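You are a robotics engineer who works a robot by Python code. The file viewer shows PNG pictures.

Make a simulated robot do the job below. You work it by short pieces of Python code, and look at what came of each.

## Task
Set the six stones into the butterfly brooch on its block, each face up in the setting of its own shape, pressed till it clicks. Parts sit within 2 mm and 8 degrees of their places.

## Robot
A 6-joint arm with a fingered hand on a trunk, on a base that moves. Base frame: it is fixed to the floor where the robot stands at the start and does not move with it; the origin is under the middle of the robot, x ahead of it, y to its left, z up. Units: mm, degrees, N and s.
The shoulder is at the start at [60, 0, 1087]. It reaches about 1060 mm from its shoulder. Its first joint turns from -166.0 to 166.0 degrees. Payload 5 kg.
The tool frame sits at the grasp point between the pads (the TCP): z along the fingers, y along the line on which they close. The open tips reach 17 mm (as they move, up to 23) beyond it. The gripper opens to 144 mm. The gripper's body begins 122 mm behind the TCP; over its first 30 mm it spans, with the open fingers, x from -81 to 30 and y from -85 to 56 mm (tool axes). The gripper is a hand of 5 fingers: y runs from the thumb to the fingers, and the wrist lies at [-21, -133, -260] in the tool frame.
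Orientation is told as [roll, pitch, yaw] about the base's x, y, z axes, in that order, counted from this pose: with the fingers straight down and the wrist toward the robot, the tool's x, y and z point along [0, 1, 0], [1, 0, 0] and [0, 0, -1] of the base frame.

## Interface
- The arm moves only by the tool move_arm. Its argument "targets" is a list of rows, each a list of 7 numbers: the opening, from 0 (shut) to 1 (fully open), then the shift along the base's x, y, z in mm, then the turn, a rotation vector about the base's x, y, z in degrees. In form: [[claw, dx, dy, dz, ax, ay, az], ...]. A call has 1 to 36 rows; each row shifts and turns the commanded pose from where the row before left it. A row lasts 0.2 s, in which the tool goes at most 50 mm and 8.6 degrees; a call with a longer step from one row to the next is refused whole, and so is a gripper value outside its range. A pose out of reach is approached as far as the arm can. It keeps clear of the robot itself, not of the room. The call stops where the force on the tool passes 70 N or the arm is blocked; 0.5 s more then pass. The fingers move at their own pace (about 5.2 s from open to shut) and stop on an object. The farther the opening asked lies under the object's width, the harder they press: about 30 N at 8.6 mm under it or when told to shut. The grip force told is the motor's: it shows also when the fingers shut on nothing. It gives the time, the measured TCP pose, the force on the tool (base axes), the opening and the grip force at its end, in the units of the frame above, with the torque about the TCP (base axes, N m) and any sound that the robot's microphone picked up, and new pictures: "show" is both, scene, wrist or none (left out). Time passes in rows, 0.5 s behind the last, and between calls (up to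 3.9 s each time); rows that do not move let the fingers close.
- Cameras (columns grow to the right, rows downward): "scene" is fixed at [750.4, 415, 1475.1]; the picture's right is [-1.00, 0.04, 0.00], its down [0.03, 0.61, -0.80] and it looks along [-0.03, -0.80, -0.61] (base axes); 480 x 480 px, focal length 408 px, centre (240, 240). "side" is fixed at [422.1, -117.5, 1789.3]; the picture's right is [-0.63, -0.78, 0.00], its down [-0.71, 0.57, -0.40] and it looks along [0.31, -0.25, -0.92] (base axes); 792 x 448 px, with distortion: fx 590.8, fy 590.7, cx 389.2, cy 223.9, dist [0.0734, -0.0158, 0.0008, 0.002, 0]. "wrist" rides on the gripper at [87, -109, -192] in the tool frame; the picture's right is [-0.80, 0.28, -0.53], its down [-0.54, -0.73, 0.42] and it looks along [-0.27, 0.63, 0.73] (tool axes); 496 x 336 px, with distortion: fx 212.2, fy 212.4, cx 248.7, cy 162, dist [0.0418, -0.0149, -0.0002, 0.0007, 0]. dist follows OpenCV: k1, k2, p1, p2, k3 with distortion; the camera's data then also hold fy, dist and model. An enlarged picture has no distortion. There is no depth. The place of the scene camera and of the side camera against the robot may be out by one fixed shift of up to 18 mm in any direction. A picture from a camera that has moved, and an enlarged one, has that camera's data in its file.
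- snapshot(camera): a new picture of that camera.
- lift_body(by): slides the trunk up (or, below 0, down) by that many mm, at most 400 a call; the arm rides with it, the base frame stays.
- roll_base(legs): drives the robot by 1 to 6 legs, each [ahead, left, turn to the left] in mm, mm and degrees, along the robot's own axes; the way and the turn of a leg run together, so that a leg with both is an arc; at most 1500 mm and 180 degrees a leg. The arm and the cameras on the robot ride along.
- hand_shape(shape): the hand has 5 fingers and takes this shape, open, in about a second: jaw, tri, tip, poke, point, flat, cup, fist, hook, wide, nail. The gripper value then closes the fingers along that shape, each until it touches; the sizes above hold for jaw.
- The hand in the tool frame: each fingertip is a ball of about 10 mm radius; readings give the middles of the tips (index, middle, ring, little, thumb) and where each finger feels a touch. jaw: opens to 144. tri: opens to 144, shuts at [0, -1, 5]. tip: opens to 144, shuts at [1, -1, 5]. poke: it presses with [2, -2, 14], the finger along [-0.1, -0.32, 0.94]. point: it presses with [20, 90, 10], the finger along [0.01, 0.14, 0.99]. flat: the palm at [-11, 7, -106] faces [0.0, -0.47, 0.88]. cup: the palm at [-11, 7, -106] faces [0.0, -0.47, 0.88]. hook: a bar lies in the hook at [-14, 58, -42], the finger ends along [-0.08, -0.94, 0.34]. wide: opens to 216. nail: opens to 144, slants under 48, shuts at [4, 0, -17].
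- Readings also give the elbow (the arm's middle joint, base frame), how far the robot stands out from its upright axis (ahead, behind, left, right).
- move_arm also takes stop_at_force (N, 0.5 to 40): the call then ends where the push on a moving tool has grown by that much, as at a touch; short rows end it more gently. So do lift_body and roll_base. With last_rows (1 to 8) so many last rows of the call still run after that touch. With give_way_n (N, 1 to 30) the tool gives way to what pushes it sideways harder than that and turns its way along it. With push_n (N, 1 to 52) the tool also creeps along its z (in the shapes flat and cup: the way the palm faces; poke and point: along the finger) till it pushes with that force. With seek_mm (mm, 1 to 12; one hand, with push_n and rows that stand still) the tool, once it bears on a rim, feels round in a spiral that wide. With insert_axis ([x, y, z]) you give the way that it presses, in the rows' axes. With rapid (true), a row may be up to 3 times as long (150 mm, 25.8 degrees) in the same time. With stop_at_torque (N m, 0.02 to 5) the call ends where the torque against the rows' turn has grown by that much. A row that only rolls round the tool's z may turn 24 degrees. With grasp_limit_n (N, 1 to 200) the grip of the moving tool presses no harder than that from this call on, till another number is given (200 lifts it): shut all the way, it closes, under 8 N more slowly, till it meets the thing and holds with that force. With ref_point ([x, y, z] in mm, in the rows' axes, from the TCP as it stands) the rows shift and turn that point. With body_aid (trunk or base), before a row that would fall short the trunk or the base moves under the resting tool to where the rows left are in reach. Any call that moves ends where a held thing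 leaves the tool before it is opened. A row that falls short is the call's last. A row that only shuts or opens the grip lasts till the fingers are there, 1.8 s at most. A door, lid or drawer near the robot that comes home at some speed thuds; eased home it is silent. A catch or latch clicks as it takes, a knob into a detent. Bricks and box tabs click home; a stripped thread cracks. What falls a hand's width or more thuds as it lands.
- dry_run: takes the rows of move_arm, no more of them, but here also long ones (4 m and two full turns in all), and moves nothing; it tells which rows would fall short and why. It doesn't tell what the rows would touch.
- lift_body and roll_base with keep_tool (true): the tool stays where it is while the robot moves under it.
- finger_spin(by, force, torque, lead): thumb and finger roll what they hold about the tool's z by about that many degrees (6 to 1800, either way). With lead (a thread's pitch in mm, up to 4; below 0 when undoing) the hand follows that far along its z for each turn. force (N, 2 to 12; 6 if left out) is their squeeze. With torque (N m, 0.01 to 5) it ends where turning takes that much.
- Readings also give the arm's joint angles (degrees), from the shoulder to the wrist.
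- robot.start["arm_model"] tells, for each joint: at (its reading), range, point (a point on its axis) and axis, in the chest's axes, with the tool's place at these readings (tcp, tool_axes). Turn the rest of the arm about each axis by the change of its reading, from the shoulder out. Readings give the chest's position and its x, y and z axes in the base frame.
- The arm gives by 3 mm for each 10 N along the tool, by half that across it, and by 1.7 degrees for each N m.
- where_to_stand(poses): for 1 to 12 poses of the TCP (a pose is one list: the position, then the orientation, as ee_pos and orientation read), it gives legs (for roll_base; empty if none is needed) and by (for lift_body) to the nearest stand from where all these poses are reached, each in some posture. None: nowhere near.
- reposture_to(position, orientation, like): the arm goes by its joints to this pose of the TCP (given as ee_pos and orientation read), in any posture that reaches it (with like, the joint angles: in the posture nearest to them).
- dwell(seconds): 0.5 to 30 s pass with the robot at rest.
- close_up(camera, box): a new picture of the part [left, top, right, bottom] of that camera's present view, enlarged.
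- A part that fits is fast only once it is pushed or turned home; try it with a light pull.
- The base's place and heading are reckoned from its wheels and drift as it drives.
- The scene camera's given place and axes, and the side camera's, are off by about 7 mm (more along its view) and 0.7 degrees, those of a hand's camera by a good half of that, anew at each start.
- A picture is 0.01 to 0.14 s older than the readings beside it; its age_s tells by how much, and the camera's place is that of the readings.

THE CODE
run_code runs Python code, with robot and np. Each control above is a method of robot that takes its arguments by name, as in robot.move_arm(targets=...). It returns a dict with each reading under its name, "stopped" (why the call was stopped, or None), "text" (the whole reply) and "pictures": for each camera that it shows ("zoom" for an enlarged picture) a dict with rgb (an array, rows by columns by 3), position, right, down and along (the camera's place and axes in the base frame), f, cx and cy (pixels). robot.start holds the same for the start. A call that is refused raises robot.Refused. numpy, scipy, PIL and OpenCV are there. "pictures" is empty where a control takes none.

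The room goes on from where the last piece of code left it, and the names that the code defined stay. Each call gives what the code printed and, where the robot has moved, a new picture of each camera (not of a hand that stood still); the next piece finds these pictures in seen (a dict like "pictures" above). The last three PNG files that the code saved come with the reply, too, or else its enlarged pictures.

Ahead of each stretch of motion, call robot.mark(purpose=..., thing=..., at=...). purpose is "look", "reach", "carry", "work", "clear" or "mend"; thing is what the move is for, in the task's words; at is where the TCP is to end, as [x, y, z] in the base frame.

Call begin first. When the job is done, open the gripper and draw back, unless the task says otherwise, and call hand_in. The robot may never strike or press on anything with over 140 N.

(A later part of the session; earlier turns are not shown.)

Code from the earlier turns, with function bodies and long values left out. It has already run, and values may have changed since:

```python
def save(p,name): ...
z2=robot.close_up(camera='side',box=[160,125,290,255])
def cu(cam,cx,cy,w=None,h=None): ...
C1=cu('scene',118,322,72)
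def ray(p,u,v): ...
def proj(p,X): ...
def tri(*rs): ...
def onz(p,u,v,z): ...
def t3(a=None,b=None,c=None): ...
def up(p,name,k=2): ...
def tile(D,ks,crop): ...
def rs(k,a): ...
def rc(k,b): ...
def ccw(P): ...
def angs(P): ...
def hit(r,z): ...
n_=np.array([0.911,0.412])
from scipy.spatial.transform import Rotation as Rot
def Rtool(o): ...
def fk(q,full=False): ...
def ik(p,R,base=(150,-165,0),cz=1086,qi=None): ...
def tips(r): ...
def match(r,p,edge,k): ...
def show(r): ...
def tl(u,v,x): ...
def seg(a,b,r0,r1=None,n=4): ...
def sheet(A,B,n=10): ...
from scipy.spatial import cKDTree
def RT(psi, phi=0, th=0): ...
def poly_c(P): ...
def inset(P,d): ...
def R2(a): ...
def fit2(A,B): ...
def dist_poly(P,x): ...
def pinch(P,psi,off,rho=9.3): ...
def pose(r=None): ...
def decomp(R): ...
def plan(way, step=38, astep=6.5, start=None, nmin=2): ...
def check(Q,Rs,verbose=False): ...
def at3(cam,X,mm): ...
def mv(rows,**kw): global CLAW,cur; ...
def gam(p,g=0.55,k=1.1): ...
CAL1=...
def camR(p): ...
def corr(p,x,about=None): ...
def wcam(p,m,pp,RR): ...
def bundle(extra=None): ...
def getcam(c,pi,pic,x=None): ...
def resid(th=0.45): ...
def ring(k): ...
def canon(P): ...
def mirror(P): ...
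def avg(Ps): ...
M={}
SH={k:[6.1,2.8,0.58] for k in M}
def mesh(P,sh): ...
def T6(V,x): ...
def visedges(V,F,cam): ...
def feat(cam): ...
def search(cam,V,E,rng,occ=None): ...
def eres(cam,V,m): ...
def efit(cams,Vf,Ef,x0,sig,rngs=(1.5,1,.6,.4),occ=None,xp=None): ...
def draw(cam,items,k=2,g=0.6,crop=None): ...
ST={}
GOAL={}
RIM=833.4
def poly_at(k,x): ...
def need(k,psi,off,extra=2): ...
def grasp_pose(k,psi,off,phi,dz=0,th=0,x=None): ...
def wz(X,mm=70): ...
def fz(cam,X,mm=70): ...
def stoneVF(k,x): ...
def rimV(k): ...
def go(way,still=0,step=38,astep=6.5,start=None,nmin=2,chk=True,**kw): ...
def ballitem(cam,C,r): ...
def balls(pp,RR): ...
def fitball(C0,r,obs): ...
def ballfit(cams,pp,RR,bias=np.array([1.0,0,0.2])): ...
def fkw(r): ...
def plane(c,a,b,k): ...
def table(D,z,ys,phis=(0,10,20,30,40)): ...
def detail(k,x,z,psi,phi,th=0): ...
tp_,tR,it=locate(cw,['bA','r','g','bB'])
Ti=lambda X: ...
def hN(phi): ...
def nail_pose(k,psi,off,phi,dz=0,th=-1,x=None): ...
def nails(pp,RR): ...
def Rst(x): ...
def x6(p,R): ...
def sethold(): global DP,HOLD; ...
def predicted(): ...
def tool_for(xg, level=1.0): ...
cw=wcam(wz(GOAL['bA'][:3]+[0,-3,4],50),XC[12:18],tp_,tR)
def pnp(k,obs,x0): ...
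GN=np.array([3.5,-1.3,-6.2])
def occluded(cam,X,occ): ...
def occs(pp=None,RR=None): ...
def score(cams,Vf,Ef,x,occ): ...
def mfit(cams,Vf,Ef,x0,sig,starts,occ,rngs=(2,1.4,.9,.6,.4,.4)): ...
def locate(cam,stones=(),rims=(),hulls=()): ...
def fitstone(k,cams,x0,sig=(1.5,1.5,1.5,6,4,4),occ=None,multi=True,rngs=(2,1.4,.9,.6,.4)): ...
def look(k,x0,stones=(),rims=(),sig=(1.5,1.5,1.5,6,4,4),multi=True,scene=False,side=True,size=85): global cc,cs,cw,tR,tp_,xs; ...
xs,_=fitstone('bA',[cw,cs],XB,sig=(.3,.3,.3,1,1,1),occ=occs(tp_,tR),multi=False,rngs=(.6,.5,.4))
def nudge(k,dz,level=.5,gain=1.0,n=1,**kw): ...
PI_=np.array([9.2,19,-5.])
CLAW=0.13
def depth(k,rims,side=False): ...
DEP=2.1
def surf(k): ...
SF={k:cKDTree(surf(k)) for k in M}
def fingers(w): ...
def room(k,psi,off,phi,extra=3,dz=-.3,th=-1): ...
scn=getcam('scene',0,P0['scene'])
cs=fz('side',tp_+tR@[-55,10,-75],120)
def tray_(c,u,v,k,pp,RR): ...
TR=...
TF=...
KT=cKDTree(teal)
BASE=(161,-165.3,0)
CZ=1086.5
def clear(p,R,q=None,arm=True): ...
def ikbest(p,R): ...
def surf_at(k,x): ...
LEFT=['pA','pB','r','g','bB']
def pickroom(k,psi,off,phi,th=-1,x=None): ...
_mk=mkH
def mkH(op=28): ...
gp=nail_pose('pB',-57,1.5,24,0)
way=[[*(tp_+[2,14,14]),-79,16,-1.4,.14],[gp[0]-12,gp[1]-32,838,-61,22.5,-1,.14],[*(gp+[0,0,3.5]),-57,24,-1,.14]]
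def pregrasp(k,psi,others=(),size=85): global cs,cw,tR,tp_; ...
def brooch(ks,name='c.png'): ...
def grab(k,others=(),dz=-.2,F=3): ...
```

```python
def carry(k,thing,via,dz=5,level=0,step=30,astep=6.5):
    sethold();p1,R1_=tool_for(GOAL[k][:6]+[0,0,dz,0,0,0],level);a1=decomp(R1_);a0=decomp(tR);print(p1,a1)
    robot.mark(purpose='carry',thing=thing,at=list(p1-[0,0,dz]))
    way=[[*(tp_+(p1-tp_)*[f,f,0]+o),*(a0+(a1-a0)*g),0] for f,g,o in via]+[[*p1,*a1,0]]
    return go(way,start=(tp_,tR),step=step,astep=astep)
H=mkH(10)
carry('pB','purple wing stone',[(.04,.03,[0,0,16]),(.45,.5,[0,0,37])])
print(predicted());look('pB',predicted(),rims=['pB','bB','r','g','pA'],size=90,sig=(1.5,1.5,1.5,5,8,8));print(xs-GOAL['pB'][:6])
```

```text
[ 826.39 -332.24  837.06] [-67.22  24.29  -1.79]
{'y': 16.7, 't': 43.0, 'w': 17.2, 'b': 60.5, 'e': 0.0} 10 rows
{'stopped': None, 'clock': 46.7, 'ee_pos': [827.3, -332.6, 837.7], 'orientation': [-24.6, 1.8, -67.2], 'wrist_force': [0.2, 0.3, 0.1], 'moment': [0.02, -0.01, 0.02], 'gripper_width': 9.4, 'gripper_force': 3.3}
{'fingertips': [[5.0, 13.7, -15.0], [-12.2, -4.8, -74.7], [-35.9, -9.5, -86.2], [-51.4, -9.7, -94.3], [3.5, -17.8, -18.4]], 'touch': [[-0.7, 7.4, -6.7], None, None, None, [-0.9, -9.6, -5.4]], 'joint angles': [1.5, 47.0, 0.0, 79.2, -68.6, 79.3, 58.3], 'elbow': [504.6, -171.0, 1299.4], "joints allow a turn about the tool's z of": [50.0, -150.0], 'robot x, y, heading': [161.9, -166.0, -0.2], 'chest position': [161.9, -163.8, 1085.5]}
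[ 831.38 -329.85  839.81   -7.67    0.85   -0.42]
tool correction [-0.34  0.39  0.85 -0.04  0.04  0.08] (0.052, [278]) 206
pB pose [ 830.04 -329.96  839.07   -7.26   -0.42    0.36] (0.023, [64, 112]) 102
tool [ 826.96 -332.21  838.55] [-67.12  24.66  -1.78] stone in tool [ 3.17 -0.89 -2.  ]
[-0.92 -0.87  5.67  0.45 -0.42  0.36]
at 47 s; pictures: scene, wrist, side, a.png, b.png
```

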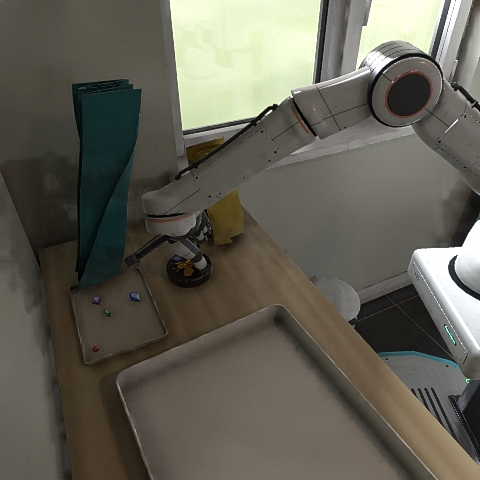

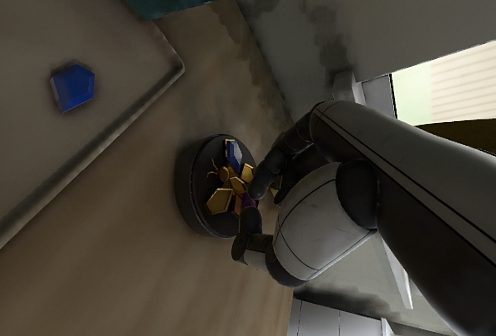

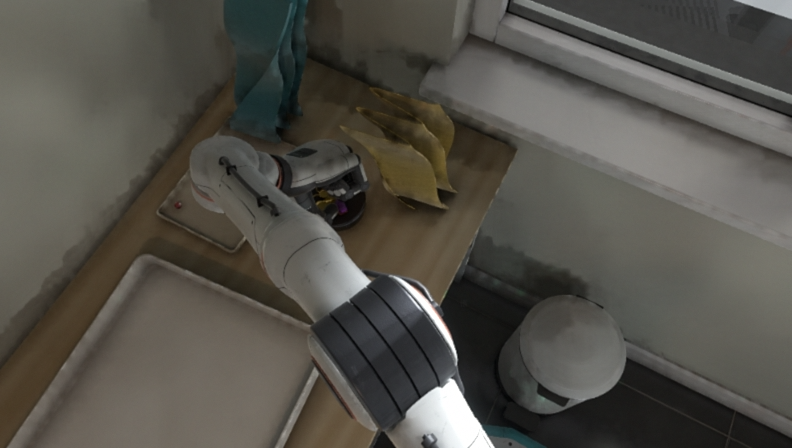

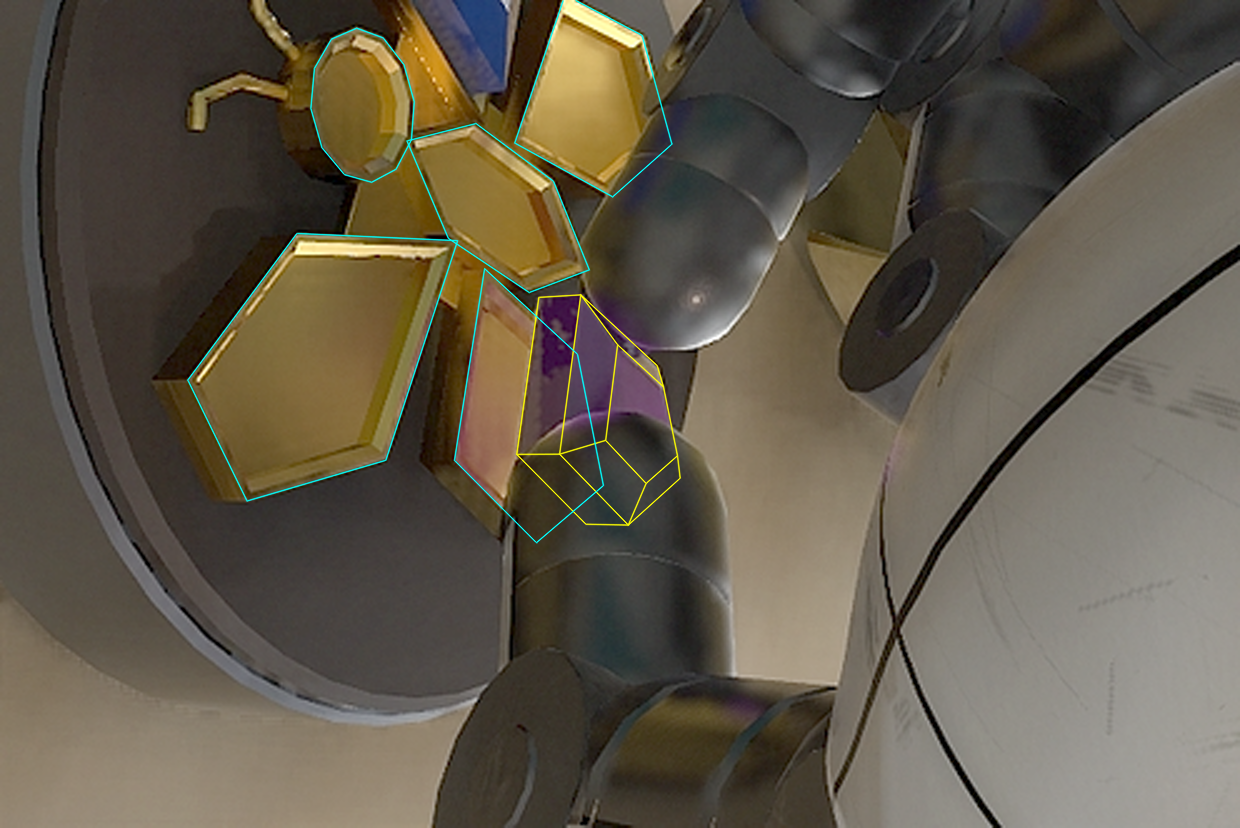

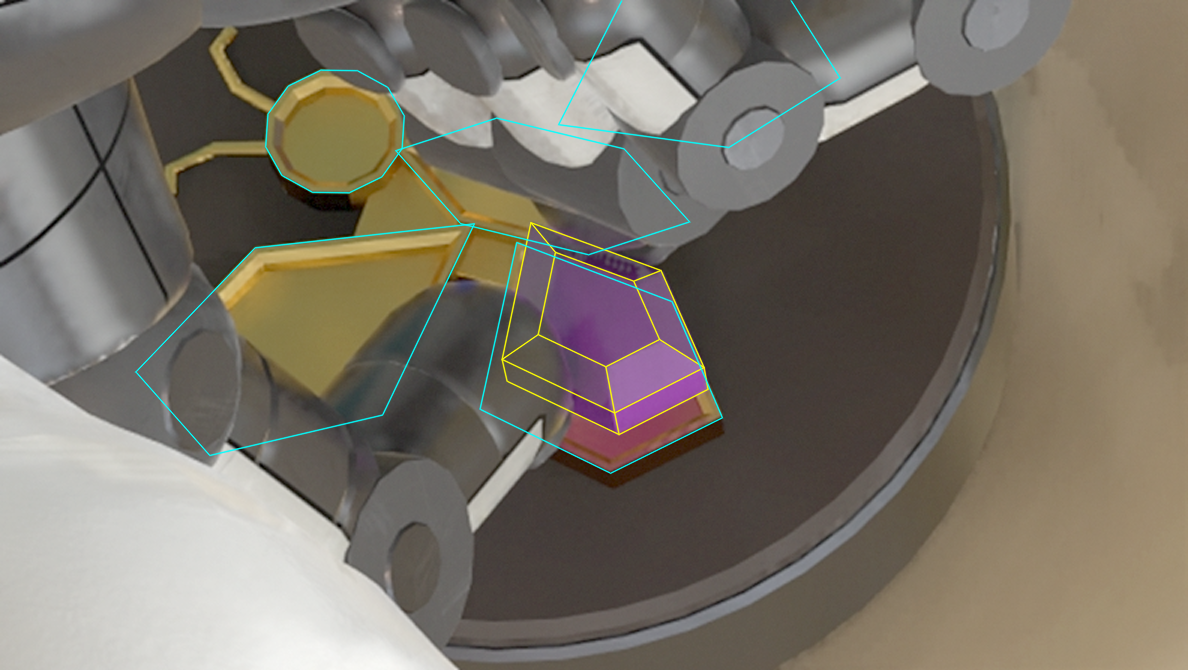

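```python
def lower(k,dz=-.2,level=.5):
    p1,R1_=tool_for(GOAL[k][:6]+[0,0,dz,0,0,0],level);d=p1-tp_;rv=np.degrees(Rot.from_matrix(R1_@tR.T).as_rotvec());print('lower',d,rv)
    return mv([[CLAW,*(d*[.7,.7,.45]),*(rv*.7)],[CLAW,*(d*[.3,.3,.35]),*(rv*.3)],[CLAW,0,0,d[2]*.2,0,0,0]])
lower('pB',-.3,0)
look('pB',GOAL['pB'][:6],rims=['pB','bB','r','g','pA'],size=80,sig=(1,1,1,3,3,3));print(xs-GOAL['pB'][:6])
```

```text
lower [ 0.91  0.89 -5.97] [-0.   -0.   -0.45]
{'stopped': None, 'clock': 47.5, 'ee_pos': [828.3, -332.6, 832.2], 'orientation': [-24.4, 1.5, -67.7], 'wrist_force': [-1.8, -1.1, 3.4], 'moment': [-0.01, -0.01, -0.02], 'gripper_width': 9.5, 'gripper_force': 2.6}
{'fingertips': [[5.0, 13.7, -15.0], [-12.2, -4.8, -74.7], [-35.9, -9.5, -86.2], [-51.4, -9.7, -94.3], [3.5, -17.8, -18.4]], 'touch': [[3.8, 8.2, -6.3], None, None, None, [-0.9, -10.1, -5.9]], 'joint angles': [1.4, 47.8, 0.0, 78.7, -68.8, 79.2, 59.3], 'elbow': [511.0, -173.5, 1293.7], "joints allow a turn about the tool's z of": [50.0, -150.0], 'robot x, y, heading': [161.9, -166.0, -0.2], 'chest position': [161.7, -163.7, 1085.6]}
tool correction [0.25 0.82 0.67 0.   0.06 0.04] (0.042, [213]) 157
pB pose [ 831.62 -329.21  833.61   -7.25   -0.11    1.47] (0.036, [64, 112]) 89
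tool [ 828.55 -331.78  832.87] [-67.67  24.46  -1.52] stone in tool [ 3.19 -1.24 -2.22]
[ 0.66 -0.11  0.21  0.46 -0.11  1.47]
at 48 s; pictures: scene, wrist, side, a.png, b.png
```

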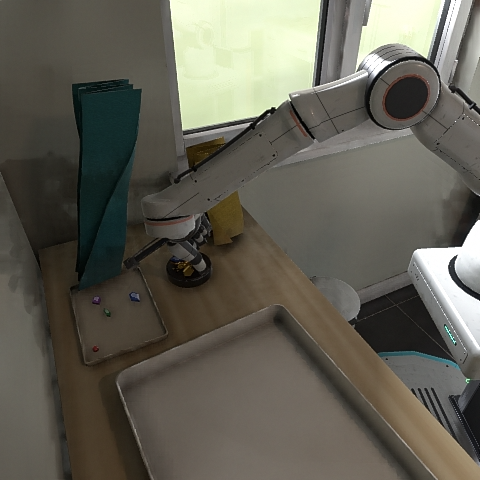

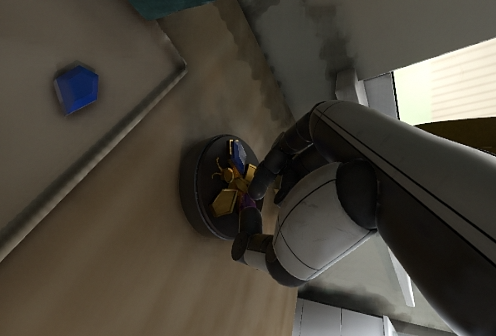

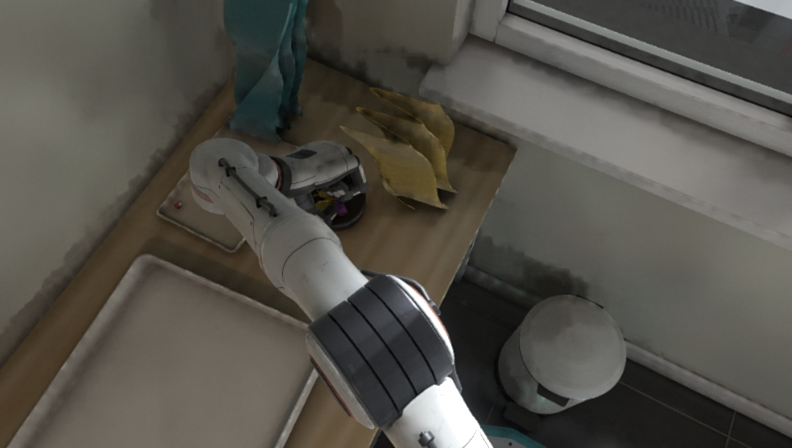

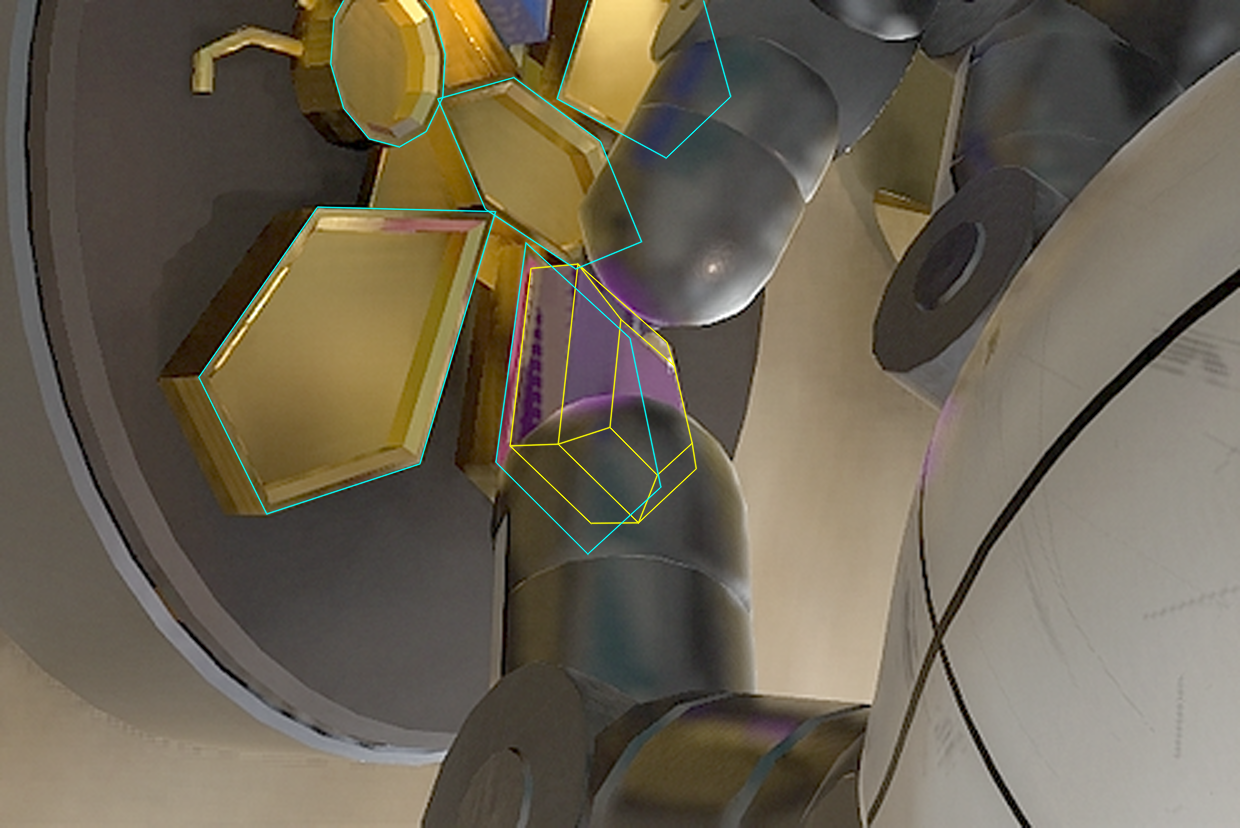

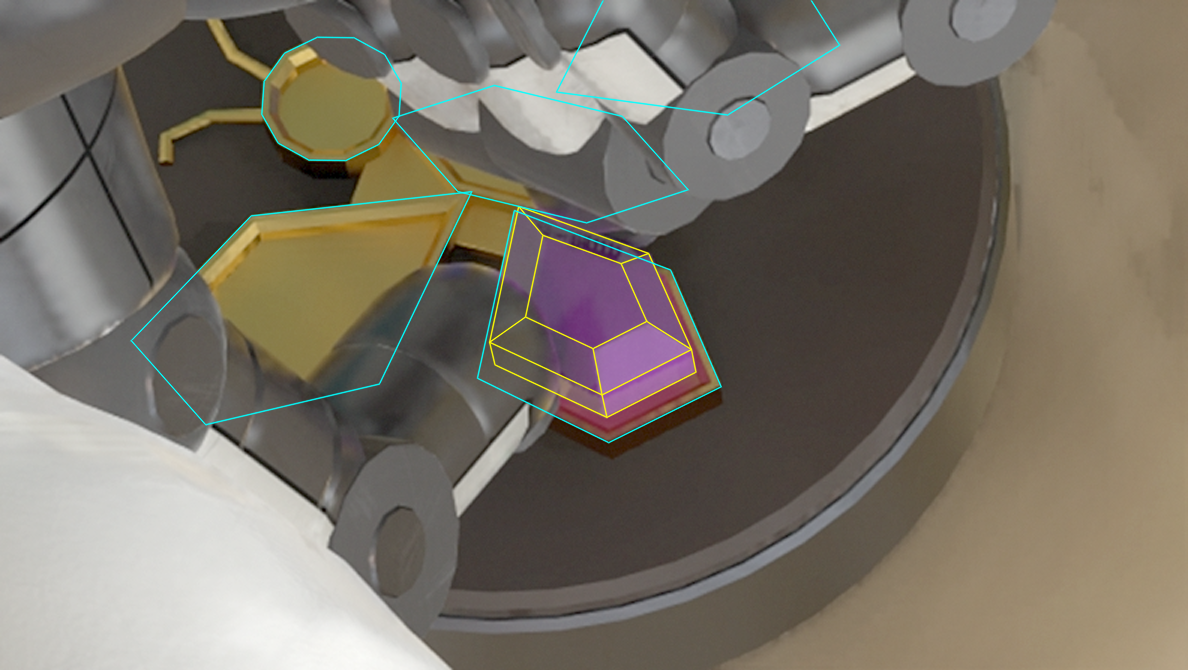

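```python
def release(k,thing,op,rims,th=-2,dphi=0,dpsi=0,first=(0,0,0),side=False,scene=False):
    global CLAW,H,PI_
    PI_=np.array([9.2,15.8+(op-.13)*72,-5.]);H=mkH(op*144);a0=decomp(tR);a1=np.array([a0[0]+dpsi,a0[1]+dphi,th])
    p=np.array([*GOAL[k][:2],RIM-1.4+8.5+2.5])-RT(*a1)@PI_
    robot.mark(purpose='work',thing=thing,at=list(p-[0,0,3.5]))
    CLAW=op;st=tp_+first
    rows,Q,Rs=plan([[*(st+(p-st)*[.12,.12,.9]),*(a0*.8+a1*.2),op],[*p,*a1,op]],start=(st,tR),step=10);check(Q,Rs)
    mv([[op,*first,0,0,0],[op,0,0,0,0,0,0]]+rows)
    look(k,GOAL[k][:6]-[0,0,1.5,0,0,0],rims=rims,size=75,sig=(.1,.1,1.2,3,4,4),side=side,scene=scene);print('rel',xs-GOAL[k][:6],'nail',tp_+tR@PI_-GOAL[k][:3])
release('pB','purple wing stone',.12,['pB','bB','r','g','pA'],first=(-.4,0,.4))
```

```text
{'y': 17.7, 't': 68.9, 'w': 159.5, 'b': 139.0, 'e': 0.0} 3 rows
{'stopped': None, 'clock': 49.6, 'ee_pos': [815.8, -319.0, 841.8], 'orientation': [-24.3, 2.0, -67.6], 'wrist_force': [0.5, -0.1, 0.0], 'moment': [0.0, 0.0, 0.01], 'gripper_width': 17.4, 'gripper_force': 0.2}
{'fingertips': [[4.3, 18.9, -16.7], [-13.0, -5.2, -67.7], [-35.0, -9.5, -80.1], [-51.4, -10.6, -88.3], [2.9, -20.6, -17.0]], 'joint angles': [0.4, 44.9, 0.0, 82.3, -68.1, 79.1, 60.2], 'elbow': [497.8, -167.0, 1310.3], "joints allow a turn about the tool's z of": [60.0, -150.0], 'robot x, y, heading': [161.9, -166.0, -0.2], 'chest position': [161.8, -163.6, 1085.5]}
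tool correction [-0.32  0.84  0.33 -0.08  0.03 -0.02] (0.04, [224]) 181
pB pose [ 831.   -329.08  832.7    -8.52   -0.88   -0.04] (0.031, [144]) 81
tool [ 815.48 -318.16  842.13] [-67.62  24.36  -1.94] stone in tool [12.95 16.32  3.89]
rel [ 0.03  0.01 -0.7  -0.81 -0.88 -0.04] nail [-0.08  0.95  8.98]
at 50 s; pictures: scene, wrist, side, a.png
```

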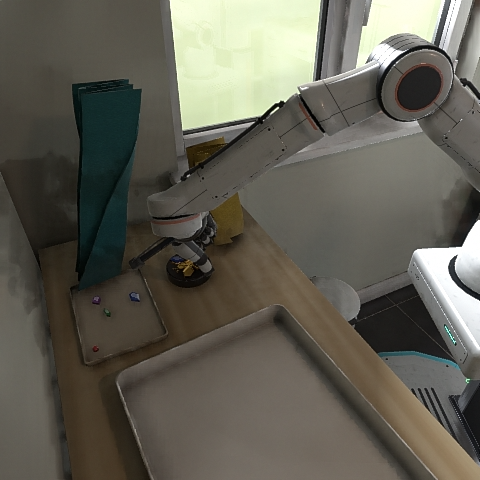

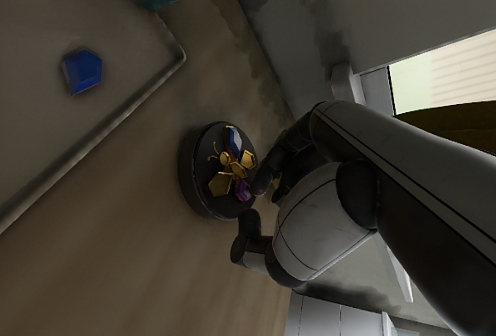

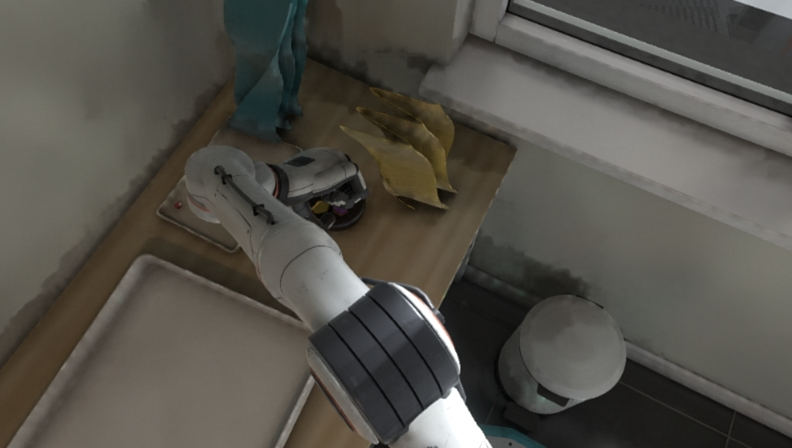

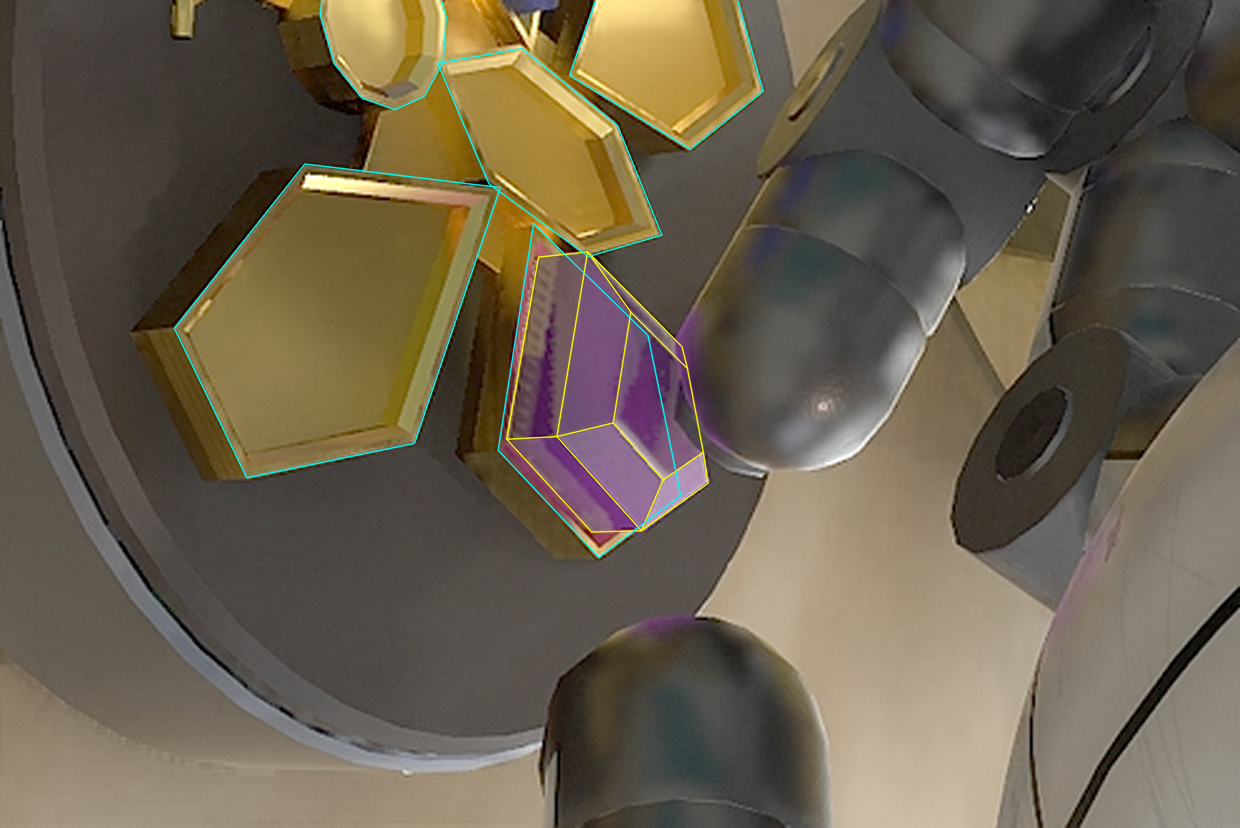

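```python
def press(k,rims,F=12):
    e=(GOAL[k][:3]-(tp_+tR@PI_))[:2]
    r=mv([[CLAW,*e,-1.2,0,0,0]]+[[CLAW,0,0,-1.2,0,0,0]]*8,stop_at_force=F,grasp_limit_n=200);print('HEARD',r.get('heard'))
    depth(k,rims)
press('pB',['pB','bB','r','g','pA'])
```

```text
{'stopped': "stopped in row 9: the force on the tool changed by as much as was asked; the commanded pose now lies on the row's line, as far along as the tool got", 'clock': 51.9, 'ee_pos': [815.6, -320.3, 837.4], 'orientation': [-24.0, 1.7, -67.7], 'wrist_force': [-0.6, 0.6, 2.0], 'moment': [-0.04, -0.07, -0.02], 'gripper_width': 16.9, 'gripper_force': 0.0}
{'fingertips': [[4.3, 18.9, -16.7], [-13.1, -5.4, -66.8], [-34.9, -10.1, -78.4], [-51.4, -10.6, -88.3], [2.9, -20.6, -17.0]], 'touch': [[8.5, 13.1, -4.7], None, None, None, None], 'joint angles': [0.4, 45.2, 0.0, 82.4, -68.4, 78.7, 61.0], 'elbow': [500.7, -165.2, 1311.3], "joints allow a turn about the tool's z of": [60.0, -150.0], 'robot x, y, heading': [161.9, -166.0, -0.2], 'chest position': [161.7, -163.6, 1085.4], 'heard': 'snap', 'stopped in row 9': "the force on the tool changed by as much as was asked; the commanded pose now lies on the row's line, as far along as the tool got"}
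HEARD snap
tool correction [ 0.45  0.91  1.11 -0.16  0.1  -0.  ] (0.054, [238]) 186
pB pose [ 830.94 -329.08  831.36   -8.1    -0.96   -1.23] (0.052, [137]) 61
tool [ 816.05 -319.39  838.51] [-67.7   24.15  -1.59] stone in tool [11.98 14.8   2.03]
rel [-0.02  0.01 -2.04 -0.4  -0.96 -1.23]
at 52 s; pictures: scene, wrist, side, a.png
```

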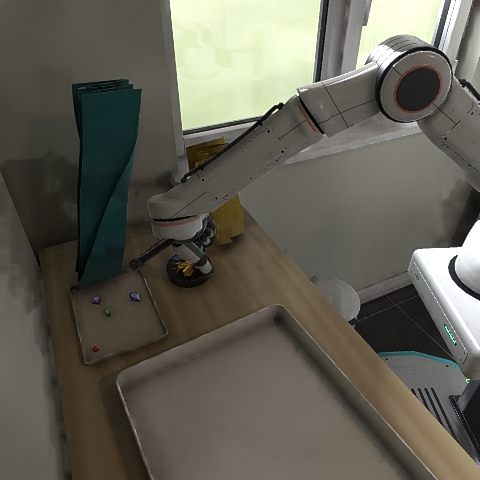

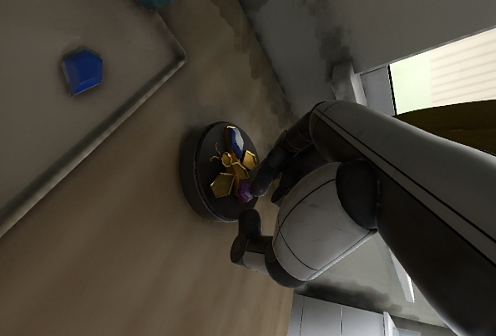

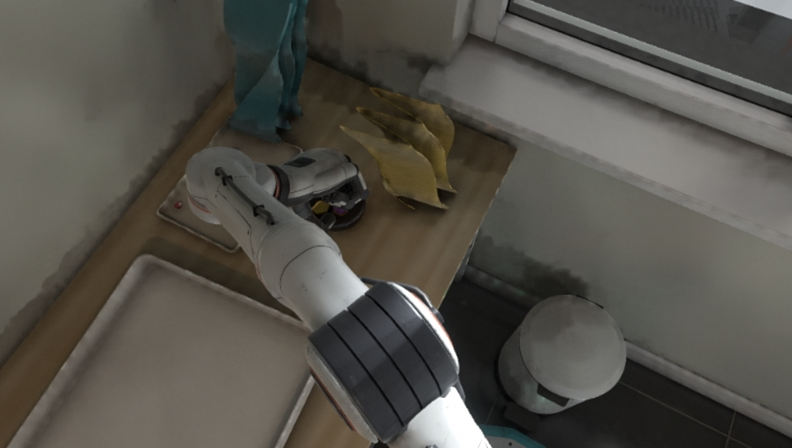

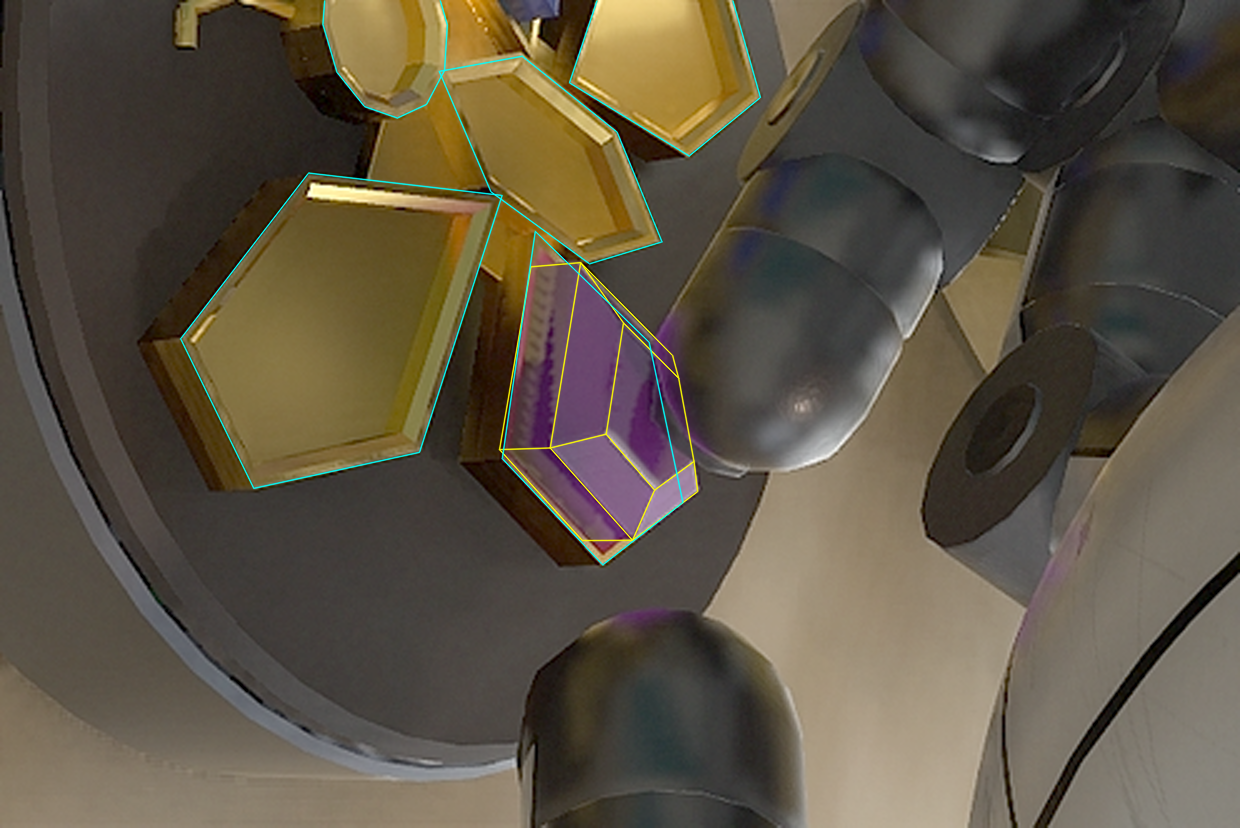

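```python
LEFT=['pA','r','g','bB'];H=mkH(16)
def parts(p,R,K=KT,n=3):
    S=H[:,:3]@R.T+p;d,i=K.query(S);d=d-H[:,3]
    return [(round(float(d[j])),H[j,:3].round(0).tolist(),K.data[i[j]].round(0).tolist()) for j in d.argsort()[:n]]
import io,contextlib
for psi in(0,8,14):
  for phi in(34,37,40):
    with contextlib.redirect_stdout(io.StringIO()) as f: p=nail_pose('pA',psi,3,phi,0,-1.5)
    print(psi,phi,f.getvalue()[:16],parts(p,RT(psi,phi,-1.5),n=2))
for psi in(34,40,46):
  for phi in(30,35):
    with contextlib.redirect_stdout(io.StringIO()) as f: p=nail_pose('pA',psi,1,phi,0,-1.5)
    print(psi,phi,f.getvalue()[:16],parts(p,RT(psi,phi,-1.5),n=2))
c=fz('side',np.array([1075,-275,850.]),120)
save(draw(c,[(TF,[(i,i+1) for i in range(len(TF)-1)],(255,0,0)),(TR,[(i,i+1) for i in range(len(TR)-1)],(255,255,0))],1.5),'a.png')
```

```text
0 34 pinch dev 4.2 wi [(-1, [-58.0, 16.0, -60.0], [1078.0, -271.0, 882.0]), (1, [-55.0, 6.0, -62.0], [1074.0, -272.0, 890.0])]
0 37 pinch dev 4.2 wi [(3, [-58.0, 16.0, -60.0], [1074.0, -272.0, 890.0]), (5, [-55.0, 6.0, -62.0], [1074.0, -272.0, 890.0])]
0 40 pinch dev 4.2 wi [(7, [-58.0, 16.0, -60.0], [1074.0, -272.0, 890.0]), (9, [-55.0, 6.0, -62.0], [1074.0, -272.0, 890.0])]
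8 34 pinch dev 14.2 w [(2, [-55.0, 6.0, -62.0], [1074.0, -272.0, 890.0]), (3, [-58.0, 16.0, -60.0], [1078.0, -271.0, 882.0])]
8 37 pinch dev 14.2 w [(6, [-55.0, 6.0, -62.0], [1074.0, -272.0, 890.0]), (6, [-58.0, 16.0, -60.0], [1078.0, -271.0, 882.0])]
8 40 pinch dev 14.2 w [(10, [-58.0, 16.0, -60.0], [1074.0, -272.0, 890.0]), (10, [-55.0, 6.0, -62.0], [1074.0, -272.0, 890.0])]
14 34 pinch dev 24.1 w [(4, [-55.0, 6.0, -62.0], [1074.0, -272.0, 890.0]), (5, [-58.0, 16.0, -60.0], [1078.0, -271.0, 882.0])]
14 37 pinch dev 24.1 w [(7, [-55.0, 6.0, -62.0], [1074.0, -272.0, 890.0]), (9, [-58.0, 16.0, -60.0], [1078.0, -271.0, 882.0])]
14 40 pinch dev 24.1 w [(11, [-55.0, 6.0, -62.0], [1074.0, -272.0, 890.0]), (12, [-58.0, 16.0, -60.0], [1078.0, -271.0, 882.0])]
34 30 pinch dev 5.7 wi [(1, [-52.0, -3.0, -63.0], [1074.0, -272.0, 890.0]), (1, [-52.0, -3.0, -63.0], [1074.0, -272.0, 890.0])]
34 35 pinch dev 5.7 wi [(6, [-52.0, -3.0, -63.0], [1074.0, -272.0, 890.0]), (7, [-52.0, -3.0, -63.0], [1074.0, -272.0, 890.0])]
40 30 pinch dev 8.0 wi [(2, [-52.0, -3.0, -63.0], [1078.0, -271.0, 882.0]), (3, [-52.0, -3.0, -63.0], [1078.0, -271.0, 882.0])]
40 35 pinch dev 8.0 wi [(7, [-52.0, -3.0, -63.0], [1074.0, -272.0, 890.0]), (8, [-52.0, -3.0, -63.0], [1074.0, -272.0, 890.0])]
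46 30 pinch dev 19.9 w [(3, [-52.0, -3.0, -63.0], [1078.0, -271.0, 882.0]), (4, [-52.0, -3.0, -63.0], [1078.0, -271.0, 882.0])]
46 35 pinch dev 19.9 w [(8, [-52.0, -3.0, -63.0], [1074.0, -272.0, 890.0]), (8, [-52.0, -3.0, -63.0], [1074.0, -272.0, 890.0])]
at 52 s; pictures: a.png
```

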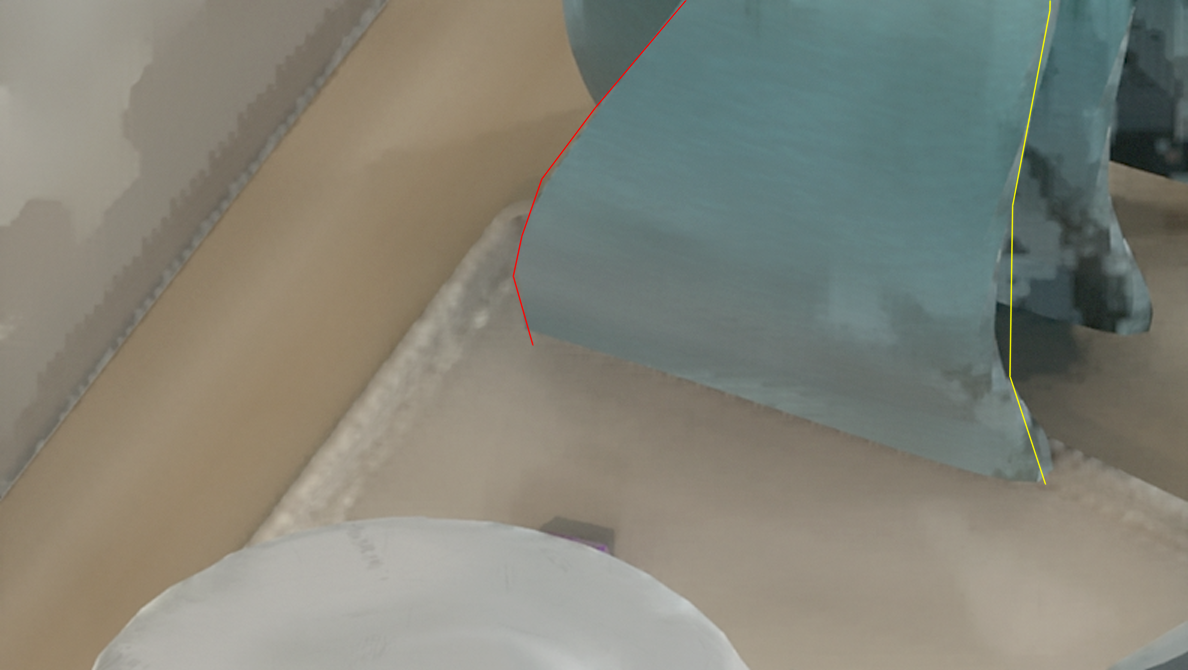

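```python
C1c=getcam('scene',0,C1);Z2=getcam('side',0,z2['pictures']['zoom']);wsc=getcam('wrist',1,CAL1['ws']);wfc=getcam('wrist',1,CAL1['wf'])
print(tri(ray(Z2,166,300),ray(wsc,42/3,45/3)),tri(ray(Z2,166,300),ray(scn,85.5,364)))
print(tri(ray(Z2,421,437),ray(scn,167,336.5)),tri(ray(Z2,421,437),ray(wfc,191,283)))
print(tri(ray(Z2,657,92),ray(scn,139,268)))
for u,v in[(200,252),(300,118),(380,12),(230,336),(350,400),(480,350),(600,175)]: 
    X=onz(Z2,u,v,814);print((u,v),X,X[:2]@n_,X[:2]@[-.412,.911])
for k in LEFT: print(k,ST[k][:2]@n_,ST[k][:2]@[-.412,.911])
```

```text
(array([1039.45,  -72.81,  814.13]), [np.float64(0.7736269818941879), np.float64(0.7736269818947316)]) (array([1043.35,  -73.08,  810.08]), [np.float64(0.46509498511844394), np.float64(0.4650949851183811)])
(array([ 892.89, -135.61,  806.52]), [np.float64(0.5858169105588025), np.float64(0.5858169105587836)]) (array([ 892.55, -136.3 ,  809.81]), [np.float64(0.7924912635939738), np.float64(0.7924912635941284)])
(array([ 981.47, -349.37,  811.18]), [np.float64(0.3160034767233166), np.float64(0.3160034767232001)])
(200, 252) [1053.65 -101.61  814.  ] 918.0141413176325 -526.6695173012338
(300, 118) [1090.6  -186.49  814.  ] 916.7015500308588 -619.2229949301908
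(380, 12) [1121.13 -257.77  814.  ] 915.153631098523 -696.7338774761158
(230, 336) [1000.93  -88.71  814.  ] 875.2998041493307 -493.1964776214128
(350, 400) [ 930.37 -118.27  814.  ] 798.8361173074102 -491.0543159237967
(480, 350) [ 911.6  -186.21  814.  ] 753.7538238054974 -545.214347541764
(600, 175) [ 957.3  -294.43  814.  ] 750.7961878657982 -662.6330922953323
pA 866.1962950247398 -660.9354719638499
r 896.1123943503264 -524.5839893511495
g 853.6292250813699 -611.925099132849
bB 787.1334398700594 -631.8192511553527
at 52 s; pictures: none, as the robot has not moved
```

```python
gp=nail_pose('pA',2,3.5,39,-.6,-1.5)
way=[[*(tp_+[6,10,13]),-62,25,-1.6,.12],[960,-232,838,-22,35,-1.5,.12],[*(gp+[-2,9,11]),2,39,-1.5,.12]]
rows,Q,Rs=plan(way,start=(tp_,tR),step=36,astep=7.5);check(Q,Rs,True);t=robot.dry_run(targets=rows)['text'];print(t[:80])
robot.mark(purpose='reach',thing='purple wing stone',at=list(gp))
if t.startswith('every'):
    mv(rows);pregrasp('pA',2,['g'],110)
    print(parts(tp_,tR));up(gam(fz('side',np.array([1065,-255,885.]),120)),'b.png',1.5);up(gam(cu('wrist',290,170,170)),'c.png',2.5)
```

```text
pinch dev 3.7 width 17.0 com 3.2
[ 816. -319.  839.] {'y': 25, 't': 79, 'w': 166, 'b': 139, 'e': 0} [  0.  45.   0.  82. -68.  79.  61.]
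[ 817. -317.  844.] {'y': 26, 't': 77, 'w': 167, 'b': 138, 'e': 0} [  0.  44.   0.  83. -69.  78.  60.]
[ 820. -313.  850.] {'y': 30, 't': 72, 'w': 166, 'b': 136, 'e': 0} [ -0.  44.   0.  84. -69.  78.  59.]
[ 825. -306.  851.] {'y': 38, 't': 68, 'w': 165, 'b': 132, 'e': 0} [ -1.  43.   0.  84. -70.  76.  58.]
[ 835. -296.  851.] {'y': 54, 't': 63, 'w': 159, 'b': 127, 'e': 0} [ -2.  44.   0.  83. -70.  75.  56.]
[ 852. -282.  849.] {'y': 76, 't': 59, 'w': 149, 'b': 122, 'e': 0} [ -4.  45.   0.  82. -72.  73.  53.]
[ 875. -266.  847.] {'y': 107, 't': 49, 'w': 137, 'b': 111, 'e': 0} [ -6.  47.   0.  79. -73.  72.  49.]
[ 901. -250.  845.] {'y': 142, 't': 48, 'w': 124, 'b': 101, 'e': 0} [ -7.  50.   0.  75. -74.  70.  45.]
[ 929. -238.  842.] {'y': 175, 't': 52, 'w': 115, 'b': 93, 'e': 0} [ -8.  53.   0.  71. -75.  68.  41.]
[ 954. -232.  839.] {'y': 202, 't': 48, 'w': 98, 'b': 86, 'e': 0} [ -9.  55.   0.  68. -76.  64.  37.]
[ 977. -232.  836.] {'y': 215, 't': 39, 'w': 79, 'b': 79, 'e': 0} [ -8.  56.   0.  66. -76.  60.  35.]
[ 998. -232.  832.] {'y': 216, 't': 29, 'w': 62, 'b': 71, 'e': 0} [ -8.  58.   0.  64. -76.  56.  32.]
[1018. -233.  828.] {'y': 210, 't': 18, 'w': 47, 'b': 63, 'e': 0} [ -7.  60.   0.  62. -76.  52.  30.]
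[1036. -235.  824.] {'y': 203, 't': 13, 'w': 35, 'b': 57, 'e': 0} [ -7.  61.   0.  59. -76.  48.  27.]
[1051. -237.  821.] {'y': 197, 't': 14, 'w': 25, 'b': 52, 'e': 0} [ -6.  63.   0.  57. -75.  45.  25.]
[1061. -239.  818.] {'y': 191, 't': 17, 'w': 16, 'b': 49, 'e': 0} [ -5.  64.   0.  56. -74.  43.  23.]
{'y': 24.9, 't': 13.1, 'w': 16.0, 'b': 49.5, 'e': 0.0} 15 rows
every row is in reach
fingertips at the last pose, as now bent (base frame): [[1
{'stopped': None, 'clock': 55.4, 'ee_pos': [1060.6, -239.7, 816.0], 'orientation': [-39.6, 2.4, 2.0], 'wrist_force': [0.3, -0.6, 0.0], 'moment': [-0.02, 0.04, 0.06], 'gripper_width': 17.8, 'gripper_force': 0.0}
{'fingertips': [[4.3, 18.9, -16.7], [-12.9, -4.8, -67.6], [-34.9, -10.1, -78.4], [-51.4, -10.6, -88.3], [2.9, -20.6, -17.0]], 'joint angles': [-5.7, 64.6, 0.0, 54.6, -73.2, 44.4, 20.8], 'elbow': [551.1, -131.6, 1203.5], "joints allow a turn about the tool's z of": [50.0, -40.0], 'robot x, y, heading': [161.9, -166.0, -0.2], 'chest position': [162.3, -163.4, 1085.5]}
tool correction [ 0.41  0.11  0.95 -0.08 -0.09 -0.  ] (0.042, [204]) 89
true [1061.01 -239.59  816.95] [ 1.99 39.68 -2.32] to go [ 2.48 -8.57 -9.56] along/lateral [ 2.18 -8.65]
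[(17, [-58.0, 16.0, -60.0], [1074.0, -272.0, 890.0]), (19, [-55.0, 6.0, -62.0], [1070.0, -272.0, 898.0]), (19, [-61.0, 25.0, -59.0], [1074.0, -272.0, 890.0])]
at 55 s; pictures: scene, wrist, side, a.png, b.png, c.png
```

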